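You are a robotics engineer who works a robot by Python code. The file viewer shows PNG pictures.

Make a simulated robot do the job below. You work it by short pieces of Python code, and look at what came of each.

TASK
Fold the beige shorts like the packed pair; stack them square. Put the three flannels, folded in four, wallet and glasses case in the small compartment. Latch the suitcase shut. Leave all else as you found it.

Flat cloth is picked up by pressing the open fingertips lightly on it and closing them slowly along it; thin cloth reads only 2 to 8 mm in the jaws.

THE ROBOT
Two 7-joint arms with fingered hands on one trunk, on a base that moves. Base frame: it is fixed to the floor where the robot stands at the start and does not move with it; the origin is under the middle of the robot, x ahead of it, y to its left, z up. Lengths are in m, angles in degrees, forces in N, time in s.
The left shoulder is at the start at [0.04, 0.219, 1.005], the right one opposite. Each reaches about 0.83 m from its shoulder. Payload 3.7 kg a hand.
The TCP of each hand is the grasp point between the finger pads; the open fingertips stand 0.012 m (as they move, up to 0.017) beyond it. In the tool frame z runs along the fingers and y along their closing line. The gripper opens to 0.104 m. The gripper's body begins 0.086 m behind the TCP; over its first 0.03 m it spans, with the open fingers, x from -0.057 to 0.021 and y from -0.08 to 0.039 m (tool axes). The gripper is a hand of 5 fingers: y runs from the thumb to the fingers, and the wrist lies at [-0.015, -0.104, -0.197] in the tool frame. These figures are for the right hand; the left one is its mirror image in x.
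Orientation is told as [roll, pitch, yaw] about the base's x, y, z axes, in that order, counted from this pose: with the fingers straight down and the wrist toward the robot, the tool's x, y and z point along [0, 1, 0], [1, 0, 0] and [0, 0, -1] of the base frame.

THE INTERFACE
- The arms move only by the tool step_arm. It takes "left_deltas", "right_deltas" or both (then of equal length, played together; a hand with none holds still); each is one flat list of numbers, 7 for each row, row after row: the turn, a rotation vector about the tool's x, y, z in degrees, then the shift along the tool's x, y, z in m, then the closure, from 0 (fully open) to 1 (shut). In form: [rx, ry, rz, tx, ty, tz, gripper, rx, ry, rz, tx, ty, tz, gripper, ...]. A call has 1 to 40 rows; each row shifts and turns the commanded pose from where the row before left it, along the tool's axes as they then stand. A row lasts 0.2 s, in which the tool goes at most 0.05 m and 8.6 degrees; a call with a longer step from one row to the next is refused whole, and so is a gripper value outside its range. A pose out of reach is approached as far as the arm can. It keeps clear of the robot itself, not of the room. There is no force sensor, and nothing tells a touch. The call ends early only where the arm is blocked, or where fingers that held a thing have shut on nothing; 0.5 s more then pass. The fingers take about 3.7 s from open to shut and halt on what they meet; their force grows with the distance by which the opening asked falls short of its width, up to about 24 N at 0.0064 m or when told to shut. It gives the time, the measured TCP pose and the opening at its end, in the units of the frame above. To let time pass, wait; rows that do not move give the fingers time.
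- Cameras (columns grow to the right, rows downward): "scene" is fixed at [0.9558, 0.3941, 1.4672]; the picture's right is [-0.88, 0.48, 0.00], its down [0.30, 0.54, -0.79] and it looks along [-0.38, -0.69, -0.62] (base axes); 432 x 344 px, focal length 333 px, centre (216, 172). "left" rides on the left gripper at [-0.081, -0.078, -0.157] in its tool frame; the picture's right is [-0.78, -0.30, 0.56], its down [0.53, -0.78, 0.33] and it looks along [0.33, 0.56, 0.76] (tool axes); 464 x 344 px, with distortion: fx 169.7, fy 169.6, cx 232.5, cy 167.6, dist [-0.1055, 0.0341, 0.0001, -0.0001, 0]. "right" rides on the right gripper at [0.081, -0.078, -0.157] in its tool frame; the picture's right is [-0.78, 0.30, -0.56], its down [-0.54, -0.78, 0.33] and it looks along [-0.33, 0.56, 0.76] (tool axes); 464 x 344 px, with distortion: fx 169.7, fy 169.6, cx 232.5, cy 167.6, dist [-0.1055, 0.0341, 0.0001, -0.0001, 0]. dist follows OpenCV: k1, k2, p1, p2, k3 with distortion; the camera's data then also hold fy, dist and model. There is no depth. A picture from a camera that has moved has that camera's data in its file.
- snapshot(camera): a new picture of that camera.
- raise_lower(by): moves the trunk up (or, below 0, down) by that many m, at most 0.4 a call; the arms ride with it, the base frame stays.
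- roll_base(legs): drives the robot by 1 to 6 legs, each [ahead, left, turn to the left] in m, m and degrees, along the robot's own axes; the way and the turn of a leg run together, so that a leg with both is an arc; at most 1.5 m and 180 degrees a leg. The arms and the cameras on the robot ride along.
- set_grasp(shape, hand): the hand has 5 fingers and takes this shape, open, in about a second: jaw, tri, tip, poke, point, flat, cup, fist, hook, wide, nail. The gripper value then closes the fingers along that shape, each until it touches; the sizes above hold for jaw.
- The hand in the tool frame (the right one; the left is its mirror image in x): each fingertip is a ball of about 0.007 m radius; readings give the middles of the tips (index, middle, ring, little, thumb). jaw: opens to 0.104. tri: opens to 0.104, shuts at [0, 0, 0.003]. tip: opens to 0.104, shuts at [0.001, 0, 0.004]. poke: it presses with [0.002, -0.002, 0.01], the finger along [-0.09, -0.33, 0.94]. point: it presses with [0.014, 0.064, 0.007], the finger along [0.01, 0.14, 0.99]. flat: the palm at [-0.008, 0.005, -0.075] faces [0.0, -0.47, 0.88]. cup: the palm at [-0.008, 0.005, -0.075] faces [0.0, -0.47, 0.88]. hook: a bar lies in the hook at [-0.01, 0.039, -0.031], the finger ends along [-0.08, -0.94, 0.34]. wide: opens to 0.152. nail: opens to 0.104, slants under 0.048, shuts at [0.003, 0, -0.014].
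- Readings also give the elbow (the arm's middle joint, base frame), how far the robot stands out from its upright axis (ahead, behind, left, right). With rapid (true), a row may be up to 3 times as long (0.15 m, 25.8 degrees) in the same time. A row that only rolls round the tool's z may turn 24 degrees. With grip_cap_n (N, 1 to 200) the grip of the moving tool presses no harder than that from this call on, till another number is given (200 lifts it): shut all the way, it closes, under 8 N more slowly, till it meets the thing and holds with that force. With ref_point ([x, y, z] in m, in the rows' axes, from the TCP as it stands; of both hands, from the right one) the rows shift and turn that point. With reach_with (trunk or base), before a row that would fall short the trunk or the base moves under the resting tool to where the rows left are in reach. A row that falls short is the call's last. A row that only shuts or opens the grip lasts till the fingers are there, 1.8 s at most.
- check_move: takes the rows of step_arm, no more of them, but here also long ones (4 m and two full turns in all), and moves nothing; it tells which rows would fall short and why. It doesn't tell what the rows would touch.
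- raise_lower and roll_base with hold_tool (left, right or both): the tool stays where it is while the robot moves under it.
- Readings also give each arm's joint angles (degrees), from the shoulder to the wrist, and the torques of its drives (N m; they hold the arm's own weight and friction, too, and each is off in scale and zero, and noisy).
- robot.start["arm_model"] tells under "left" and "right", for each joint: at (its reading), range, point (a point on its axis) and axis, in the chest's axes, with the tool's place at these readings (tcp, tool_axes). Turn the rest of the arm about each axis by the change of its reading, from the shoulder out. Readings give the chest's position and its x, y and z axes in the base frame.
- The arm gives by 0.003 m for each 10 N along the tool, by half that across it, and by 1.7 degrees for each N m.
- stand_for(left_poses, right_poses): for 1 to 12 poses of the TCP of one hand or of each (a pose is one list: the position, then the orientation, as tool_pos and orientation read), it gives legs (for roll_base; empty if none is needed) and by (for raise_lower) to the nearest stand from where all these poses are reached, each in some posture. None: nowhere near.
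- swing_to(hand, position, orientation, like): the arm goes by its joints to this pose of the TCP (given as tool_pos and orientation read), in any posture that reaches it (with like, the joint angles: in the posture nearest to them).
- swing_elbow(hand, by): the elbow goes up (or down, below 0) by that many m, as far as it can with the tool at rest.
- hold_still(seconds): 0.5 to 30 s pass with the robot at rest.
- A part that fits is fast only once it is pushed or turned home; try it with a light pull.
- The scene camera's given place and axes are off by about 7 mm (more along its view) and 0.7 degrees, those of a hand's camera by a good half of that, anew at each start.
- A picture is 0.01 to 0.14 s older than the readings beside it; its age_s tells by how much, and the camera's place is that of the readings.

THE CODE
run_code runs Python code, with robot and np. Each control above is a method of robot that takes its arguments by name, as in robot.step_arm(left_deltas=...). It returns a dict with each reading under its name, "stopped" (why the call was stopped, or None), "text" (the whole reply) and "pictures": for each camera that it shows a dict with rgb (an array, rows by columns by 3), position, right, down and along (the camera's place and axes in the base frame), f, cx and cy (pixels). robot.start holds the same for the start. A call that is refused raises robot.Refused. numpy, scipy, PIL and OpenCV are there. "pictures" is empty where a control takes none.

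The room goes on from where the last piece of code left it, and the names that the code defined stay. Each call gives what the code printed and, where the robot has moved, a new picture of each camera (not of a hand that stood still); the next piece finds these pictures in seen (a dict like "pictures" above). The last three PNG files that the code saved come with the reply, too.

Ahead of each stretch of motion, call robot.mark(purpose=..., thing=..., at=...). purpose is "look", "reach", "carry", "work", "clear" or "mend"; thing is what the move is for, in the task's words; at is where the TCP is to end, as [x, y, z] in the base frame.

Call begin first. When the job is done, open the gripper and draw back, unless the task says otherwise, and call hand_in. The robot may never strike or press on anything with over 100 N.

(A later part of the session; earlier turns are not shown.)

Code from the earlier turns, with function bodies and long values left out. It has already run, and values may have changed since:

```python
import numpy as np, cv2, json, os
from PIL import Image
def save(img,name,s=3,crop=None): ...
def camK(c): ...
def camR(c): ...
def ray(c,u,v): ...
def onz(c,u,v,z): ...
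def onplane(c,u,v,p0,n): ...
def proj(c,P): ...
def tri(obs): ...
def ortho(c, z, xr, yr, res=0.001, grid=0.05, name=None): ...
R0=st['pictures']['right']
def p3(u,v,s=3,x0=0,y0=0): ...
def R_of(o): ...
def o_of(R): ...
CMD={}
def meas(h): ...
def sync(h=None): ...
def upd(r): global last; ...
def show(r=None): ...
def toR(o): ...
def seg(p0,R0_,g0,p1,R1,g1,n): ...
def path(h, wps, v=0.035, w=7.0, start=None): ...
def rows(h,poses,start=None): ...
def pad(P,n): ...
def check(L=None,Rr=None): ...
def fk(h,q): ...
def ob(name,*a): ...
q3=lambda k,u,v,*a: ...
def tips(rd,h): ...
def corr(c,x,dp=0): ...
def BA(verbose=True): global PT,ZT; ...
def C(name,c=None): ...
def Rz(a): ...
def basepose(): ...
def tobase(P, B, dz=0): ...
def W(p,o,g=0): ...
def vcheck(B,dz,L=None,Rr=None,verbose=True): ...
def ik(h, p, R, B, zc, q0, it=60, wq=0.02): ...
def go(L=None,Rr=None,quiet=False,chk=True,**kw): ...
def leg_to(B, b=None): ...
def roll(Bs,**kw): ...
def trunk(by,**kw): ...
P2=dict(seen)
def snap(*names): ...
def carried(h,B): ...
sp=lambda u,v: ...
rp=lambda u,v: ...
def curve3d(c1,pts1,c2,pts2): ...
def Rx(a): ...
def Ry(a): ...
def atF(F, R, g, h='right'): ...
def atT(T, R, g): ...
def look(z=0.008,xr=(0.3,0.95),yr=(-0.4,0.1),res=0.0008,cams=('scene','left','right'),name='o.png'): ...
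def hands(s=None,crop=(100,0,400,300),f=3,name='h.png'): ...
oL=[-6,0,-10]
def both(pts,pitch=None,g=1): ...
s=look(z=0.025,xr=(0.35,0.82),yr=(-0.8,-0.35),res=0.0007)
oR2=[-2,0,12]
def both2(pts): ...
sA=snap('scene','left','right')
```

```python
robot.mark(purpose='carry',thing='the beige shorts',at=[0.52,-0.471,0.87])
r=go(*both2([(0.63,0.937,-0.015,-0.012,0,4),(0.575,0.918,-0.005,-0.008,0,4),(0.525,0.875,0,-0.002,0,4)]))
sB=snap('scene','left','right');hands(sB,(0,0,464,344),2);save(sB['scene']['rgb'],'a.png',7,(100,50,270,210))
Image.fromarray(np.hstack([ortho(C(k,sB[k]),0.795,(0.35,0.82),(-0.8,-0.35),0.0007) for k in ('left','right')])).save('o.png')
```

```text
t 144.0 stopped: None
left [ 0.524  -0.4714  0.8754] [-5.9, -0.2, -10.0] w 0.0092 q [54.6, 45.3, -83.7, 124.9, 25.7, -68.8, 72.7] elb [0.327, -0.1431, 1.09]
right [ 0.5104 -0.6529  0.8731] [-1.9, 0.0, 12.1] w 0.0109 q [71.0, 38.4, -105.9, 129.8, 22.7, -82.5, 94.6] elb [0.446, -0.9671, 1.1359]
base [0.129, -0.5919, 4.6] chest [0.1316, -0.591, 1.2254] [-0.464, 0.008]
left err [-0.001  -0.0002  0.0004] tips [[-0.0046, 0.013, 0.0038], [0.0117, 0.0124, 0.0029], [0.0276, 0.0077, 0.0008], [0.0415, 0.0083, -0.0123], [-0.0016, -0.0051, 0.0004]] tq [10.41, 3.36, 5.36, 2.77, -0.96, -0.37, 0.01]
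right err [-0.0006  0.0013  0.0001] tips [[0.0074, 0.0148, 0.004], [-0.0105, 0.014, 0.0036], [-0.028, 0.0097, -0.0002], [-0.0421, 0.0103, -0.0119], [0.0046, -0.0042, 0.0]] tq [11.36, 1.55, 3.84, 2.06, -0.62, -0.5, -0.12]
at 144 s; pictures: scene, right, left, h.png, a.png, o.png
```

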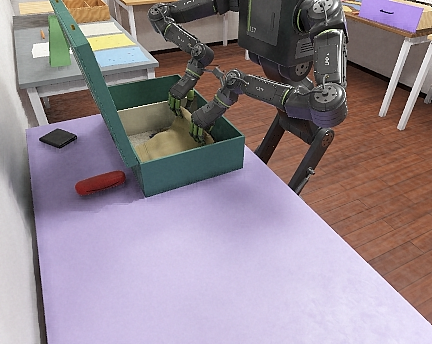

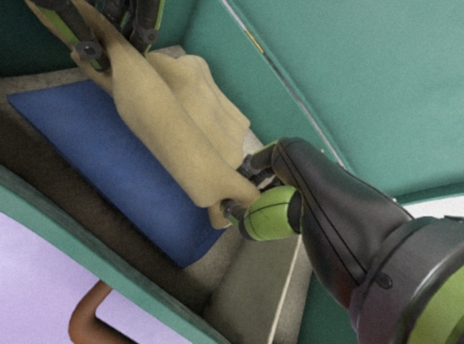

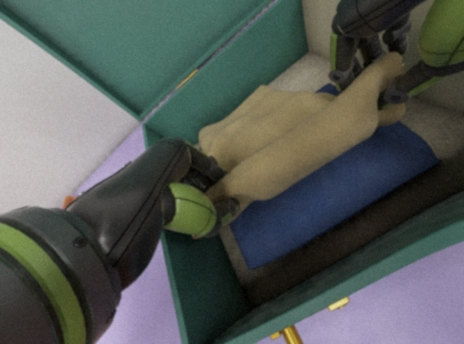

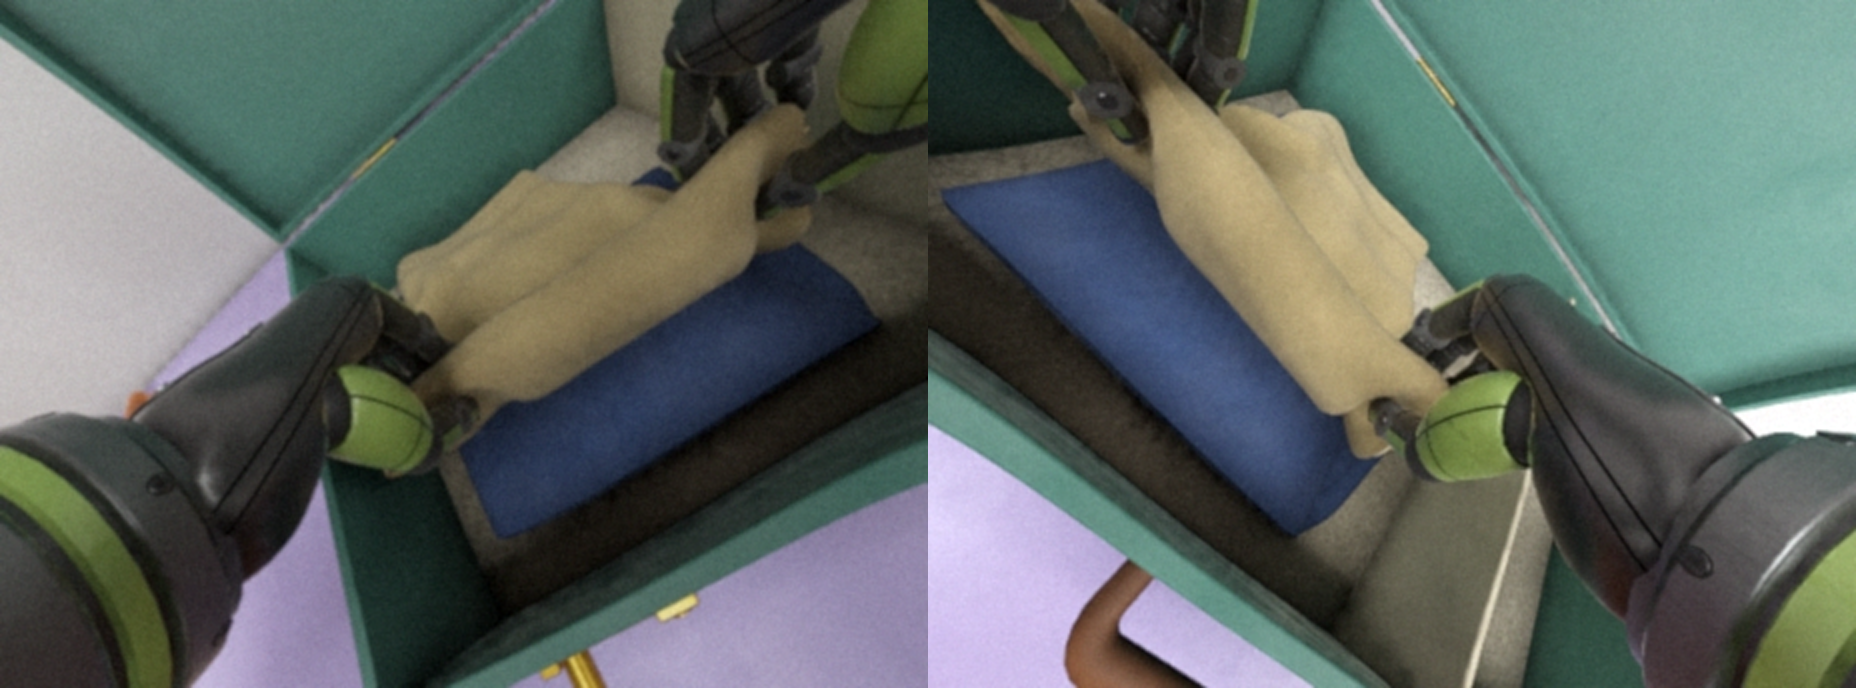

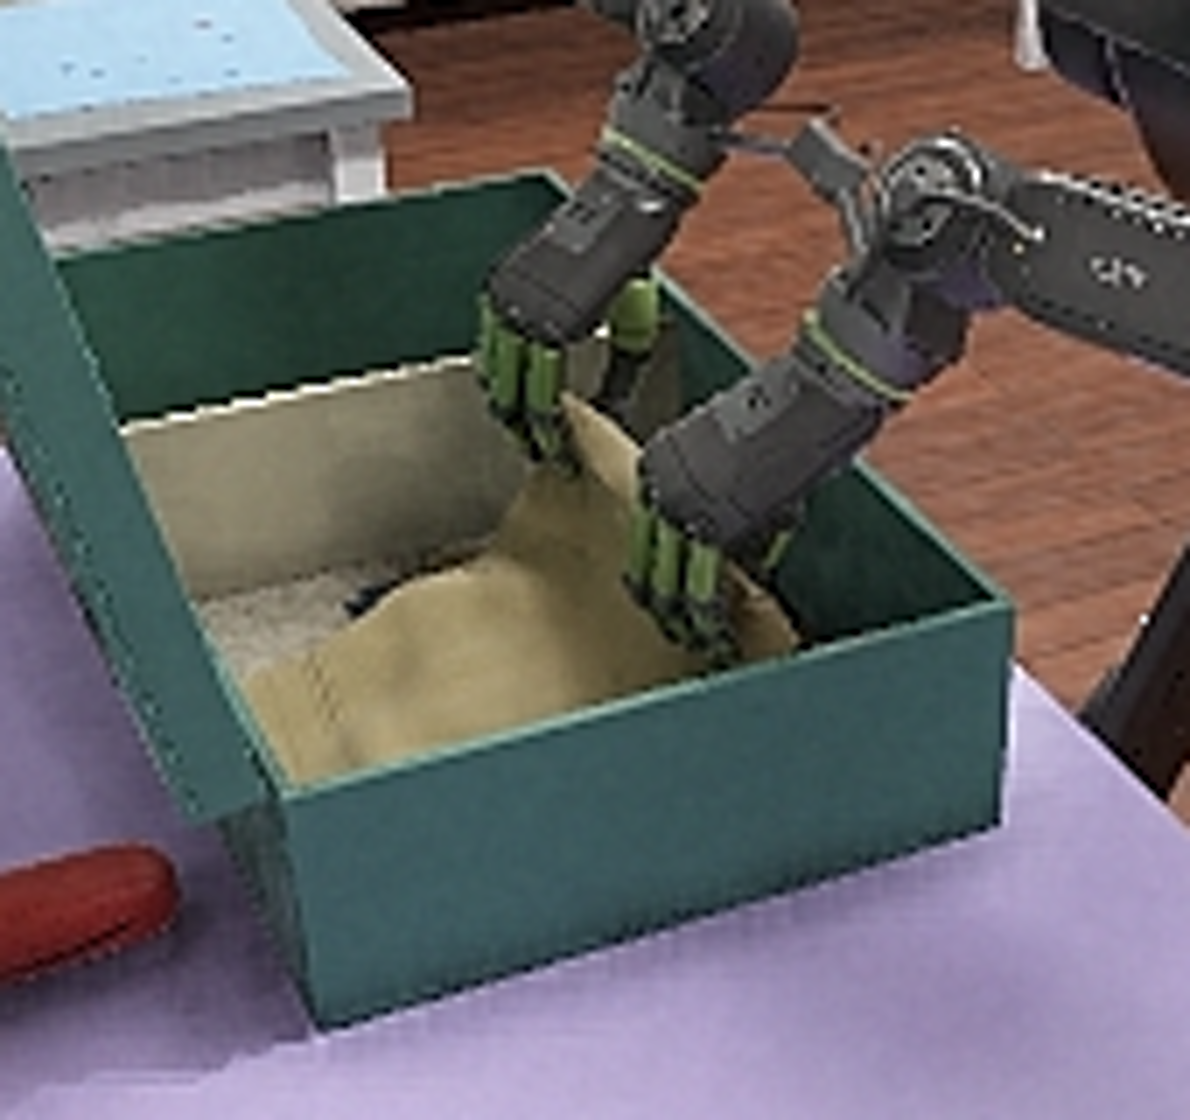

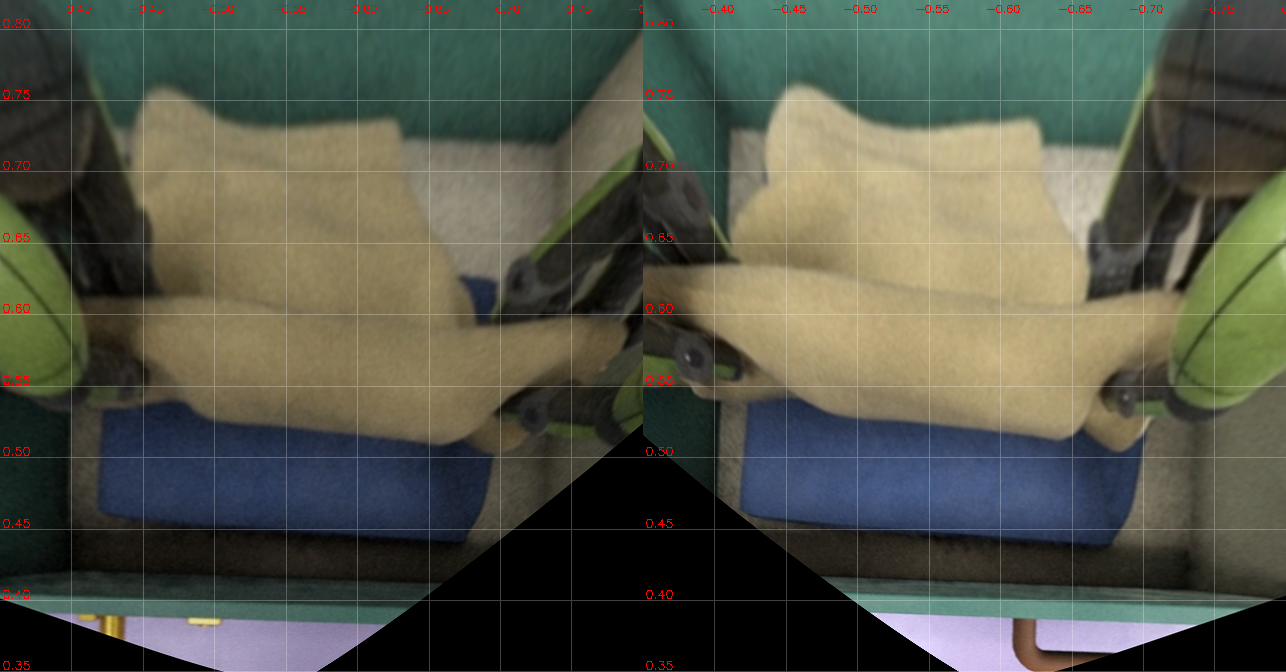

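```python
robot.mark(purpose='carry',thing='the beige shorts',at=[0.482,-0.468,0.812])
r=go(*both2([(0.49,0.845,0.002,0,5,3),(0.482,0.813,0.002,0,10,3)]))
robot.mark(purpose='clear',thing='the beige shorts',at=[0.50,-0.45,0.97])
def rel(h,o,dx):
    p=CMD[h][0]
    return path(h,[(p+[-0.008,0,0.002],Ry(16)@R_of(o),0.68,6),(p+[-0.014,0,0.05],Ry(16)@R_of(o),0.68,4),(p+[0.0,dx*0.3,0.11],Ry(10)@R_of(o),0.68,3),(p+[0.03,dx,0.16],Ry(5)@R_of(o),0.6,3)])
r=go(rel('left',oL,0.03),rel('right',oR2,-0.06))
sC=snap('scene','left','right');hands(sC,(0,0,464,344),2);save(sC['scene']['rgb'],'a.png',7,(100,50,270,210))
Image.fromarray(np.hstack([ortho(C(k,sC[k]),0.80,(0.35,0.82),(-0.8,-0.35),0.0007) for k in ('left','right')])).save('o.png')
```

```text
t 145.8 stopped: None
left [ 0.4815 -0.4669  0.8139] [-7.6, 9.5, -10.3] w 0.0092 q [49.9, 45.3, -87.4, 120.5, 28.9, -64.9, 72.0] elb [0.315, -0.1441, 1.075]
right [ 0.4681 -0.6485  0.815 ] [0.0, 9.5, 12.2] w 0.0109 q [64.6, 36.3, -108.1, 124.9, 25.0, -77.8, 95.4] elb [0.4402, -0.958, 1.1069]
base [0.129, -0.5919, 4.6] chest [0.1315, -0.5912, 1.2261] [-0.464, 0.008]
left err [-0.0005 -0.0003  0.0009] tips [[-0.0046, 0.013, 0.0038], [0.0108, 0.012, 0.0029], [0.0276, 0.0077, 0.0008], [0.0415, 0.0083, -0.0123], [-0.0016, -0.0051, 0.0004]] tq [9.17, 4.94, 4.17, 2.29, -0.69, -0.45, 0.03]
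right err [0.0001 0.0011 0.002 ] tips [[0.0074, 0.0148, 0.004], [-0.0105, 0.014, 0.0036], [-0.028, 0.0097, -0.0002], [-0.0421, 0.0103, -0.0119], [0.0046, -0.0042, 0.0]] tq [9.53, 2.73, 2.38, 2.53, -0.09, -0.41, -0.09]
t 150.0 stopped: None
left [ 0.5108 -0.4369  0.9725] [-6.8, 5.1, -9.9] w 0.0403 q [67.0, 53.0, -75.7, 132.4, 51.0, -76.1, 66.7] elb [0.3219, -0.113, 1.1509]
right [ 0.4975 -0.7093  0.9729] [-0.9, 5.2, 12.1] w 0.0403 q [84.9, 53.4, -96.8, 141.4, 47.7, -82.4, 84.3] elb [0.4111, -1.032, 1.206]
base [0.1289, -0.5919, 4.6] chest [0.1316, -0.5913, 1.2259] [-0.464, 0.008]
left err [-0.0012 -0.0003 -0.0005] tips [[-0.0058, 0.0271, 0.0039], [0.011, 0.0284, 0.0037], [0.0281, 0.0282, -0.0009], [0.0434, 0.0293, -0.0123], [0.0009, -0.0294, 0.0032]] tq [10.56, 1.46, 4.93, 1.64, -0.71, 0.44, 0.1]
right err [-0.0005  0.0003 -0.0001] tips [[0.0059, 0.027, 0.0032], [-0.0112, 0.0276, 0.0042], [-0.0271, 0.0283, 0.0005], [-0.0427, 0.0302, -0.0121], [-0.0003, -0.0288, 0.0025]] tq [10.56, -0.22, 4.38, 1.02, -0.69, 0.15, 0.01]
at 150 s; pictures: scene, right, left, h.png, a.png, o.png
```

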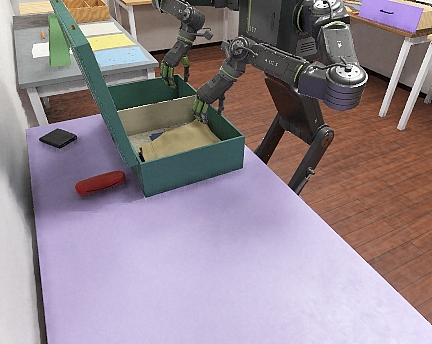

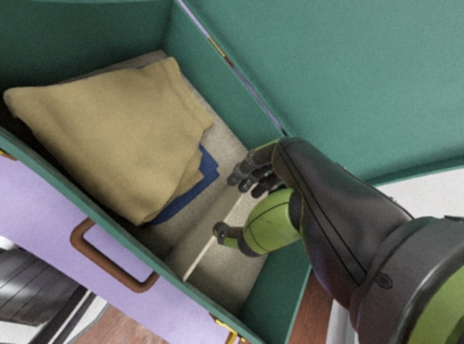

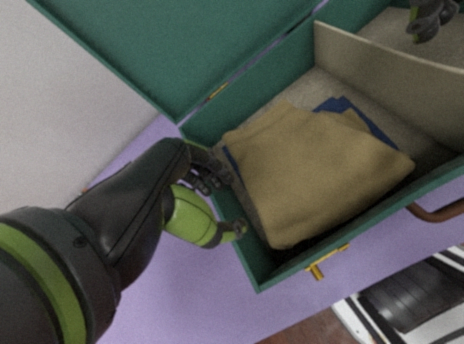

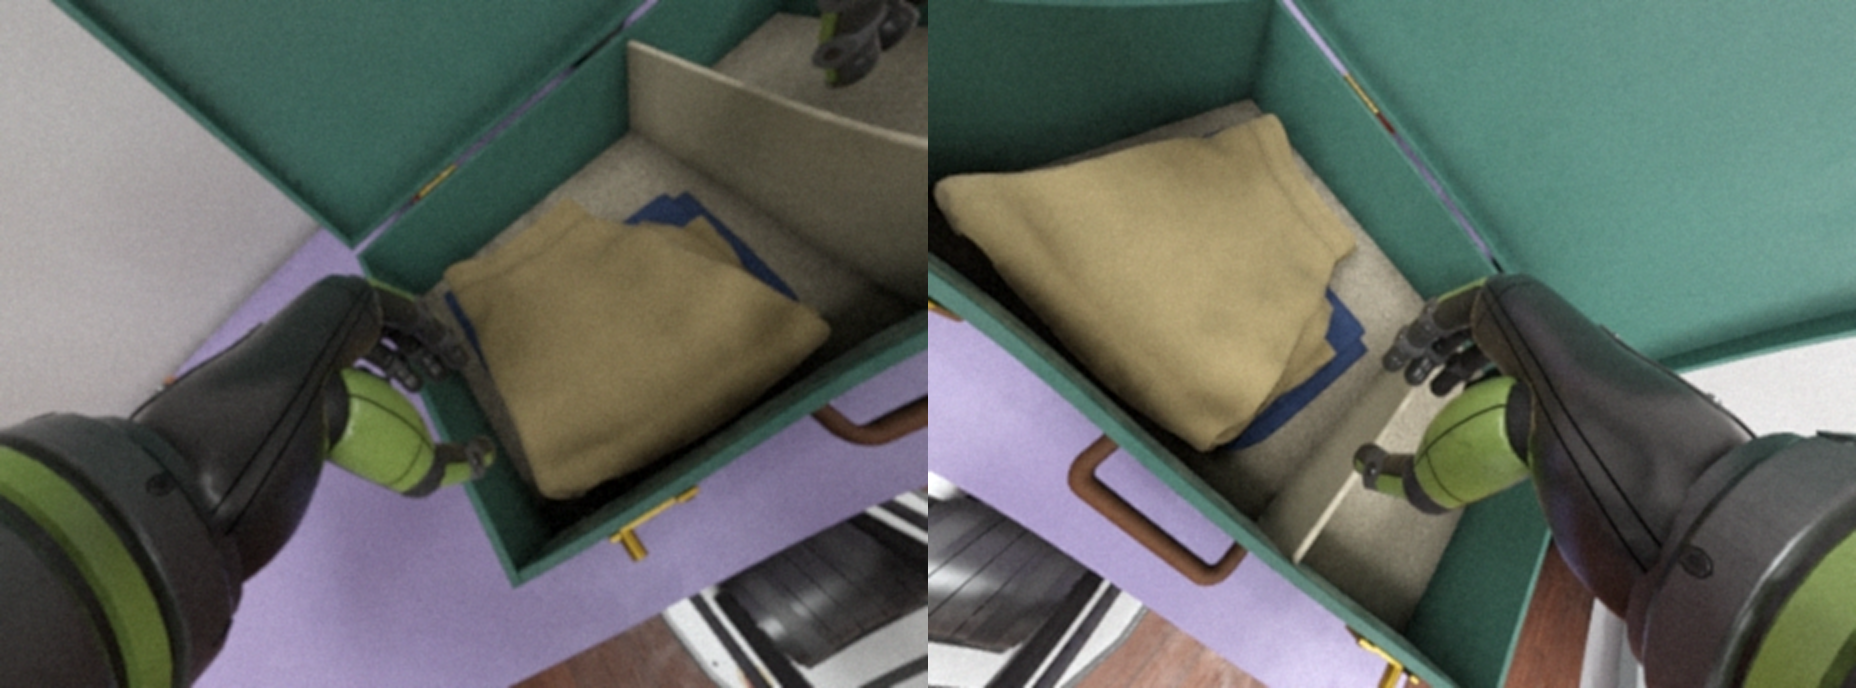

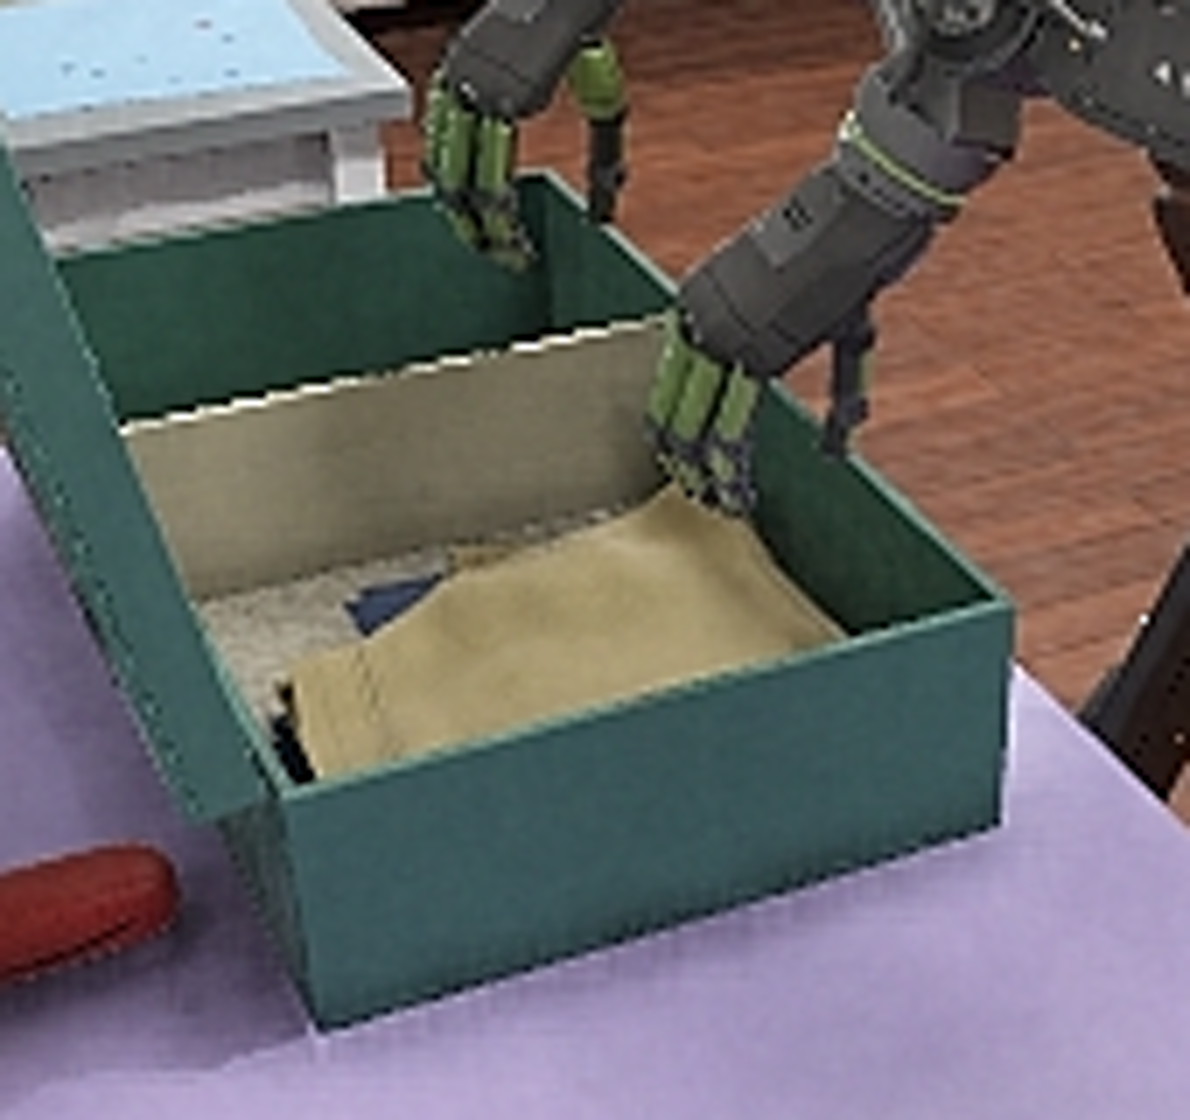

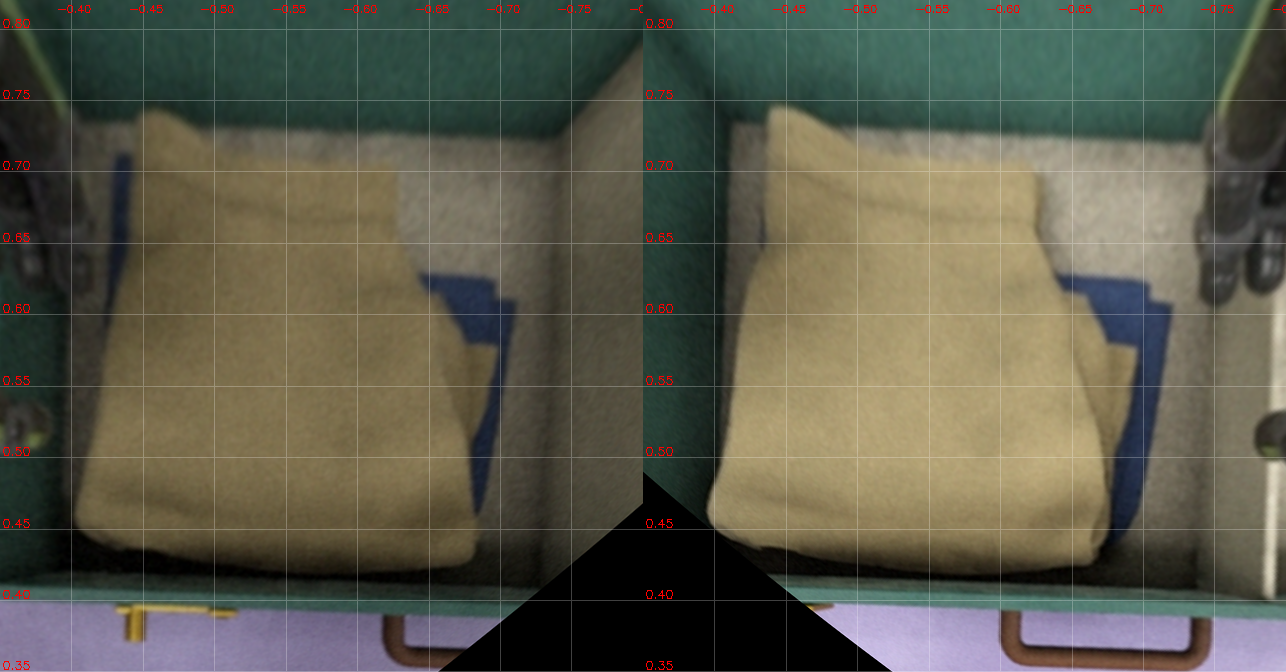

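```python
Sc,Lc,Rc=C('scene',sC['scene']),C('left',sC['left']),C('right',sC['right'])
lp=lambda u,v:(Lc,*p3(u,v,2));rp=lambda u,v:(Rc,*p3(u-928,v,2));sp=lambda u,v:(Sc,*p3(u,v,7,100,50))
print('fold R',tri([lp(828,330),rp(1212,447),sp(675,487)]))
print('fold L',tri([lp(543,494),rp(937,185)]))
print('waist R',tri([lp(570,200),rp(1355,247),sp(290,665)]))
print('waist L',tri([lp(446,272),rp(1272,116)]))
print('hem R',tri([lp(700,216),rp(1335,355),sp(450,552)]))
print('blue hem',tri([lp(688,193),rp(1365,349),sp(346,604)]))
save(sC['right']['rgb'],'right.png',6,(0,40,230,240));save(sC['left']['rgb'],'left.png',6,(210,80,430,290))
```

```text
fold R (array([ 0.4353, -0.6686,  0.82  ]), [0.0058, 0.0043, 0.0096])
fold L (array([ 0.4532, -0.4049,  0.8085]), [0.0011, 0.0011])
waist R (array([ 0.692 , -0.6248,  0.8045]), [0.0027, 0.0026, 0.0024])
waist L (array([ 0.7222, -0.4539,  0.8194]), [0.0002, 0.0002])
hem R (array([ 0.574 , -0.6949,  0.8028]), [0.0016, 0.001, 0.0009])
blue hem (array([ 0.6243, -0.7288,  0.7654]), [0.004, 0.0034, 0.0017])
at 150 s; pictures: right.png, left.png
```

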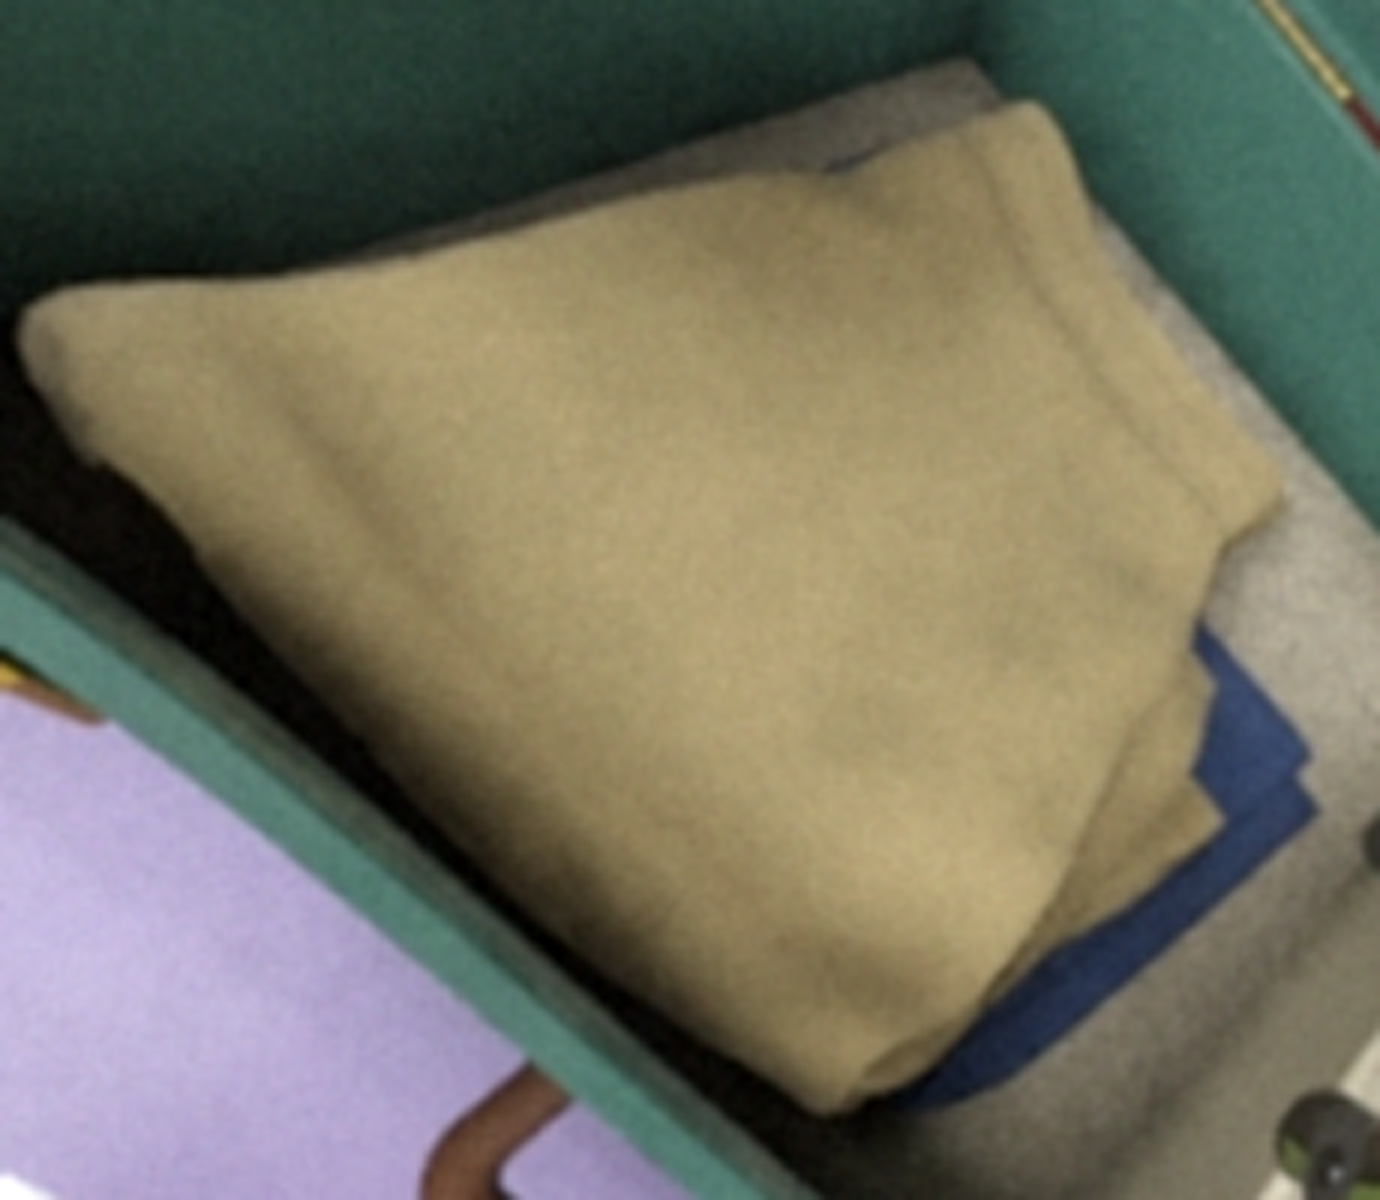

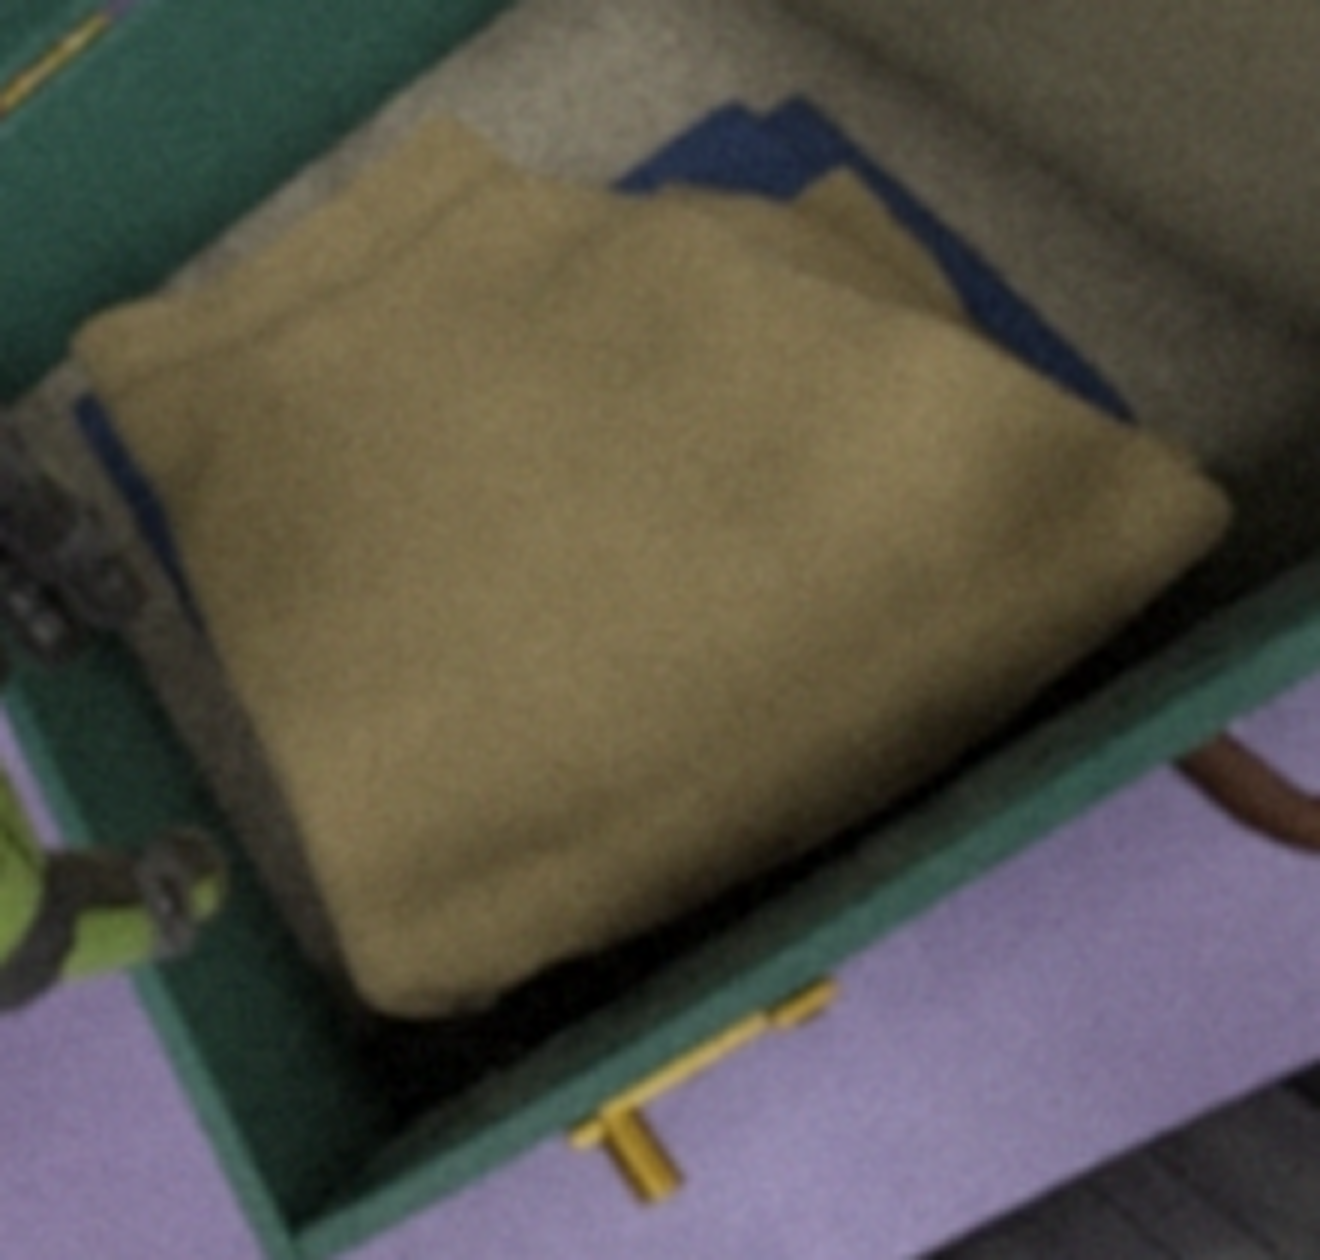

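```python
c=C('right',R0)
for u,v in [(615,730),(778,795),(900,760),(940,812)]: print(onz(c,*p3(u,v),0.0),onz(c,*p3(u,v),0.3))
for u,v in [(185,660),(150,570),(60,505),(130,790),(20,870)]: print('base',onz(c,*p3(u,v),0.05)[:2],onz(c,*p3(u,v),0.2)[:2])
s=sC
save(s['right']['rgb'],'right.png',3);save(P2['left']['rgb'],'left.png',3)
```

```text
[ 0.3471 -0.9422  0.    ] [ 0.2998 -0.8089  0.3   ]
[ 0.3638 -1.4451  0.    ] [ 0.312  -1.1766  0.3   ]
[ 0.6099 -1.9248  0.    ] [ 0.492  -1.5274  0.3   ]
[ 0.515  -2.1605  0.    ] [ 0.4226 -1.6997  0.3   ]
base [ 0.1545 -0.2036] [ 0.1569 -0.2378]
base [ 0.2461 -0.0815] [ 0.2356 -0.1329]
base [0.2793 0.0595] [ 0.2641 -0.0117]
base [-0.0054 -0.2654] [ 0.0194 -0.2909]
base [-0.0905 -0.2408] [-0.0537 -0.2697]
at 150 s; pictures: right.png, left.png
```

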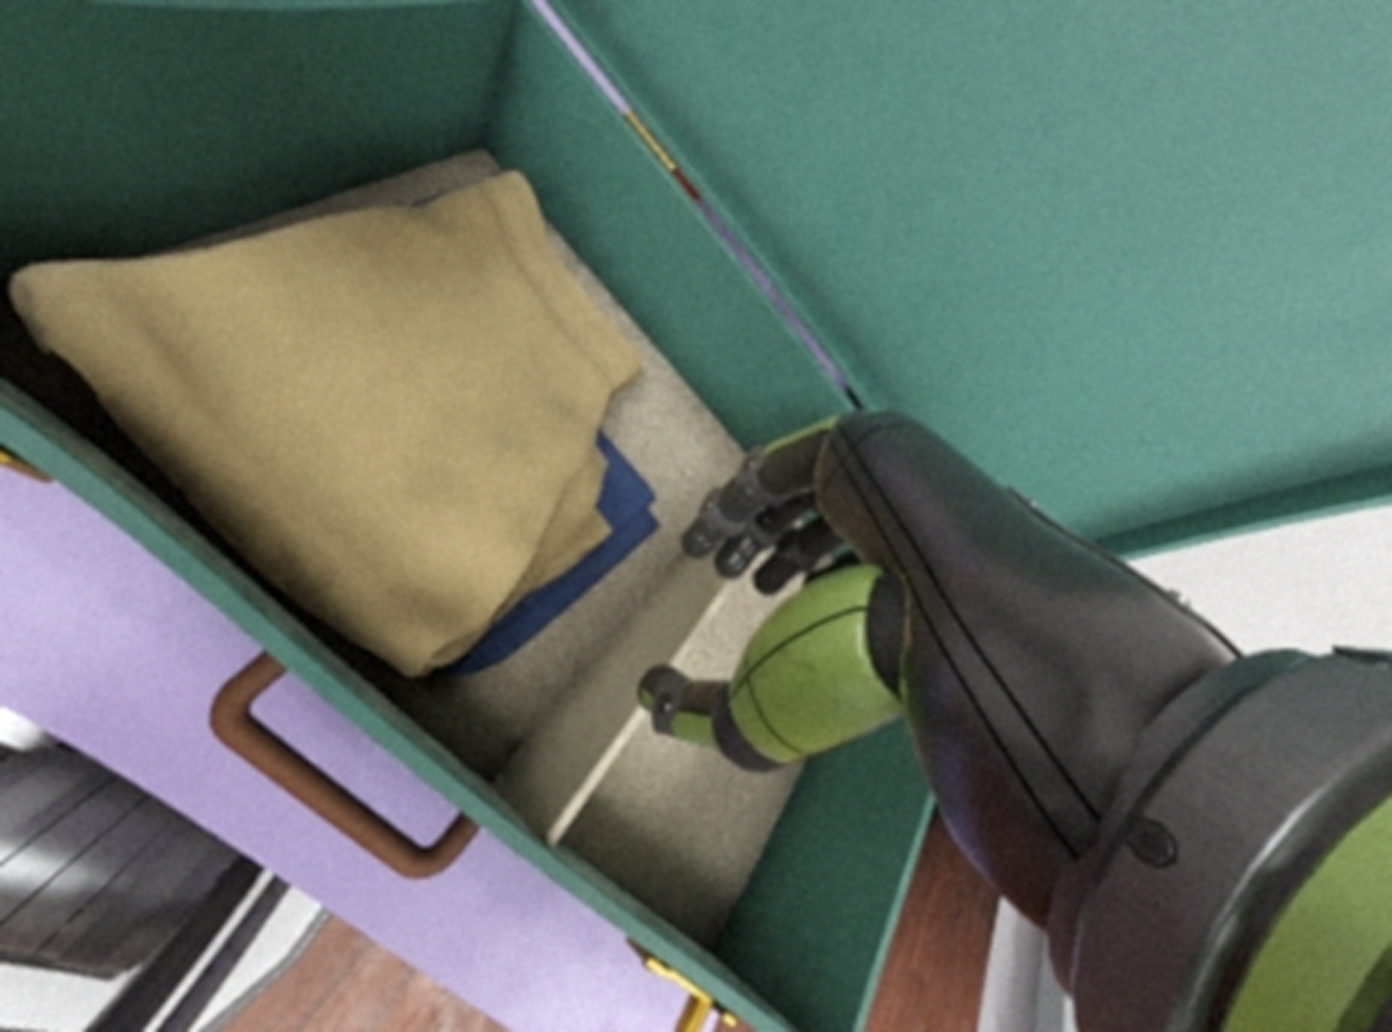

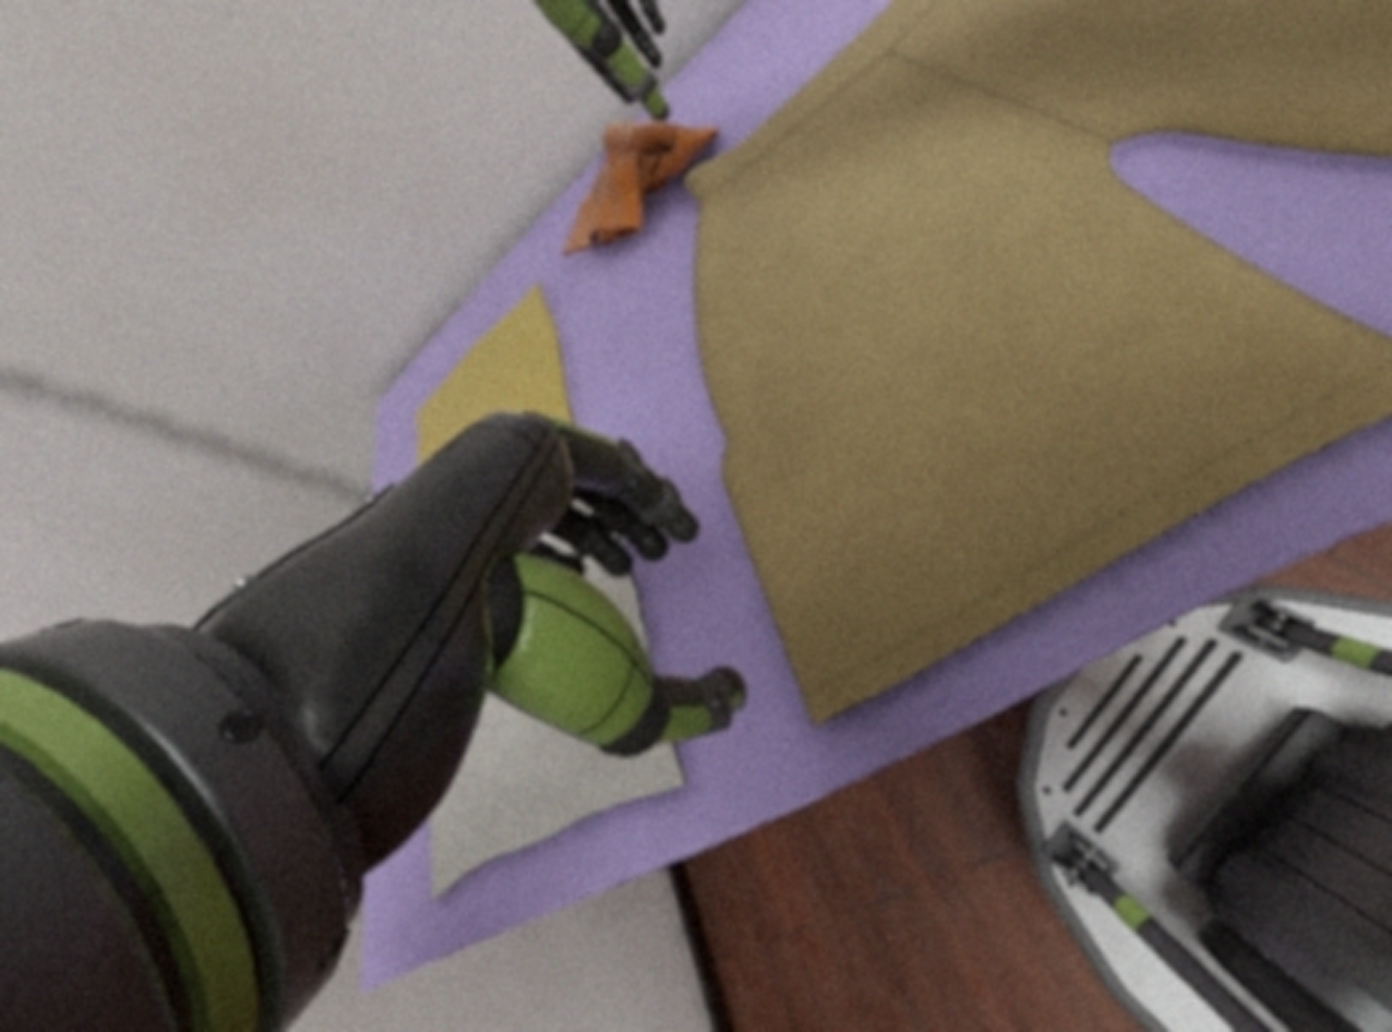

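```python
B4=(0.22,0.39,8)
oL=[0,0,-10];oR=[0,0,6]
t=vcheck(B4,0,[W([0.56,0.62,0.97],oL),W([0.532,0.648,0.777],oL),W([0.60,0.6,0.94],oL),W([0.72,0.35,0.94],oL),W([0.50,0.33,0.79],[0,-20,-10]),W([0.7,0.55,0.9],oL),W([0.842,0.638,0.777],oL),W([0.83,0.62,0.94],oL),W([0.55,0.62,0.79],[0,-20,-10])],
 [W([0.55,0.38,0.97],oR),W([0.521,0.432,0.777],oR),W([0.59,0.384,0.94],oR),W([0.71,0.134,0.94],oR),W([0.49,0.114,0.79],[0,-20,6]),W([0.69,0.33,0.9],oR),W([0.83,0.42,0.777],oR),W([0.82,0.40,0.94],oR),W([0.54,0.40,0.79],[0,-20,6])])
if 'every row' in t:
    robot.mark(purpose='reach',thing='the white flannel',at=[0.58,0.57,0.97])
    r=roll([(0.15,-0.15,6),B4])
    s=look(z=0.002,xr=(0.33,1.12),yr=(0.05,0.8),res=0.001,cams=('left','right'))
```

```text
(0.22, 0.39, 8) 0 every row is in reach
t 155.9 stopped: None
left [0.5868 0.5759 0.9729] [-6.8, 4.7, -6.5] w 0.0403 q [66.8, 53.2, -75.6, 132.6, 50.5, -75.7, 66.8] elb [0.377, 0.89, 1.1501]
right [0.5897 0.3029 0.9727] [-0.9, 4.8, 15.6] w 0.0403 q [84.8, 53.5, -96.9, 141.6, 47.0, -82.5, 84.5] elb [0.5221, -0.0231, 1.2061]
base [0.2134, 0.3999, 8.0] chest [0.2171, 0.3986, 1.226] [-0.464, 0.008]
at 156 s; pictures: scene, right, left, o.png
```

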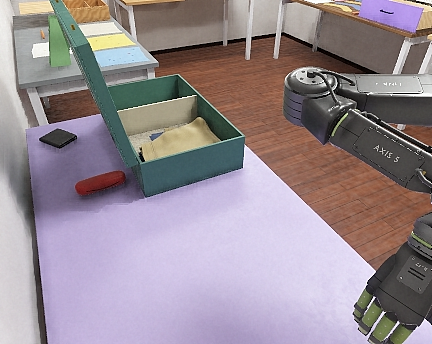

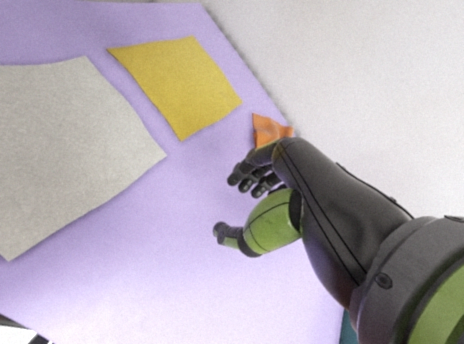

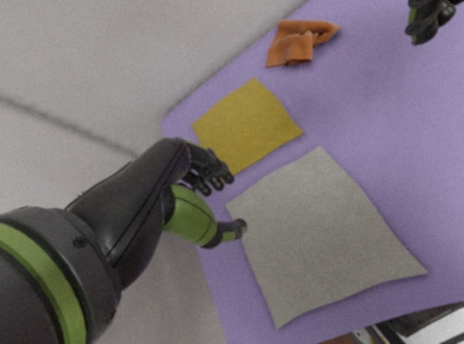

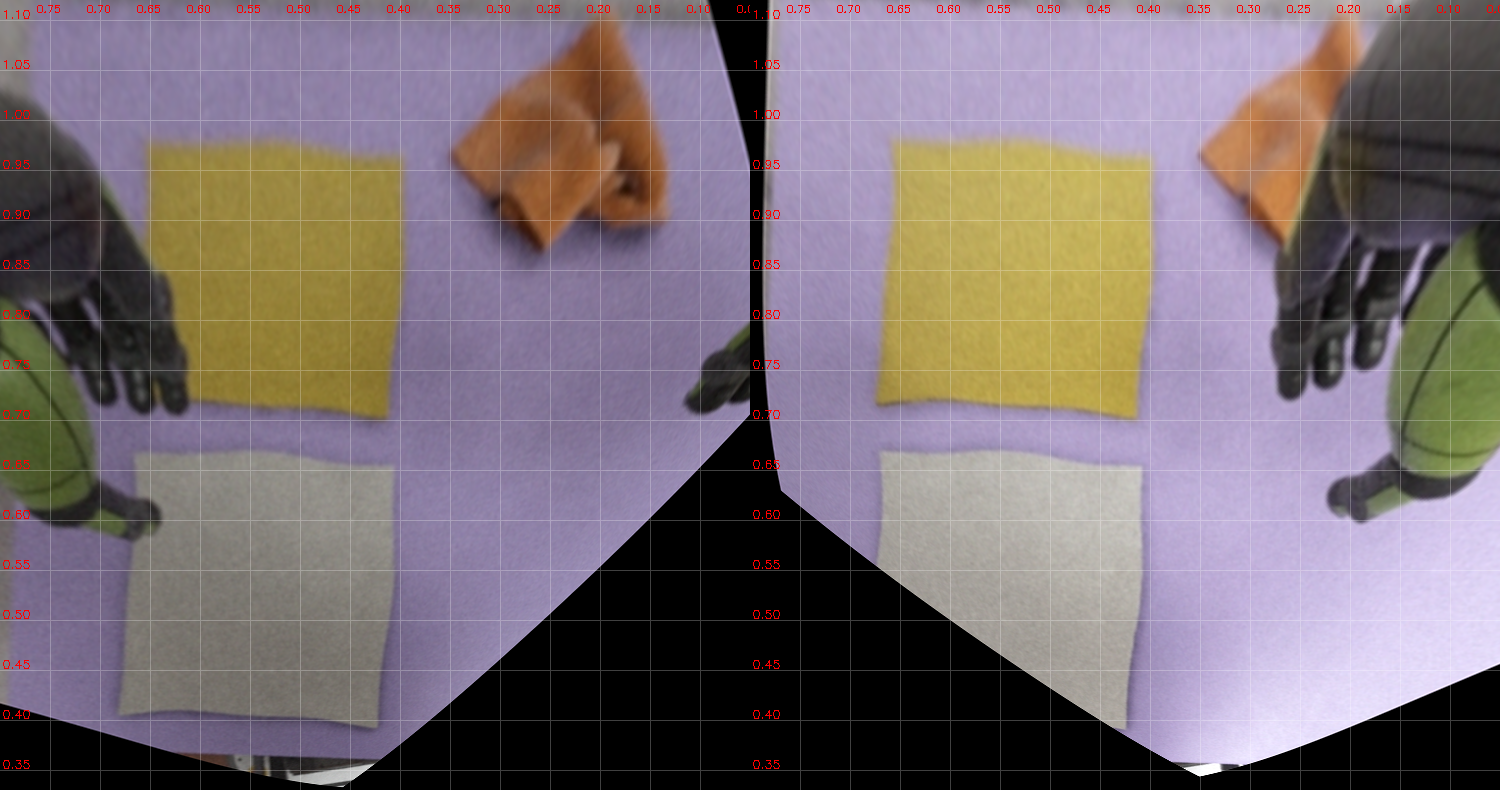

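```python
P5=dict(s)
oL=[0,0,-10];oR=[0,0,5];g=0.33
robot.mark(purpose='reach',thing='the white flannel',at=[0.536,0.646,0.776])
L=path('left',[([0.536,0.646,0.82],oL,g,7),([0.536,0.646,0.785],None,g,2),([0.536,0.646,0.7755],None,g,2)])
Rr=path('right',[([0.525,0.434,0.82],oR,g,7),([0.525,0.434,0.785],None,g,2),([0.525,0.434,0.7745],None,g,2)])
r=go(L,Rr)
s=look(z=0.002,xr=(0.35,0.72),yr=(0.35,0.73),res=0.0006,cams=('left','right'))
```

```text
t 158.5 stopped: None
left [0.5364 0.6474 0.7777] [-0.1, -0.4, -9.9] w 0.07 q [37.9, 61.6, -86.6, 121.6, 6.8, -49.3, 70.3] elb [0.2881, 0.9039, 1.0939]
right [0.5255 0.4362 0.7764] [-0.1, -0.2, 5.0] w 0.0693 q [55.7, 16.1, -113.1, 114.8, 11.7, -94.6, 115.7] elb [0.545, 0.1549, 1.0459]
base [0.2135, 0.3999, 8.0] chest [0.2157, 0.4013, 1.2259] [-0.464, 0.008]
left err [0.0004 0.0014 0.0022] tips [[-0.0061, 0.0421, 0.004], [0.0109, 0.0412, 0.0038], [0.0284, 0.042, 0.0005], [0.0437, 0.0442, -0.013], [0.0004, -0.0424, 0.0028]] tq [4.9, 5.94, 2.63, 2.72, -0.09, 0.11, 0.07]
right err [0.0005 0.0022 0.0019] tips [[0.006, 0.0416, 0.0042], [-0.0106, 0.0415, 0.0033], [-0.0278, 0.0414, 0.0001], [-0.0409, 0.0416, -0.0127], [0.0, -0.0424, 0.0026]] tq [9.44, -1.37, 2.61, 2.84, -0.13, -0.07, -0.07]
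at 158 s; pictures: scene, right, left, o.png
```

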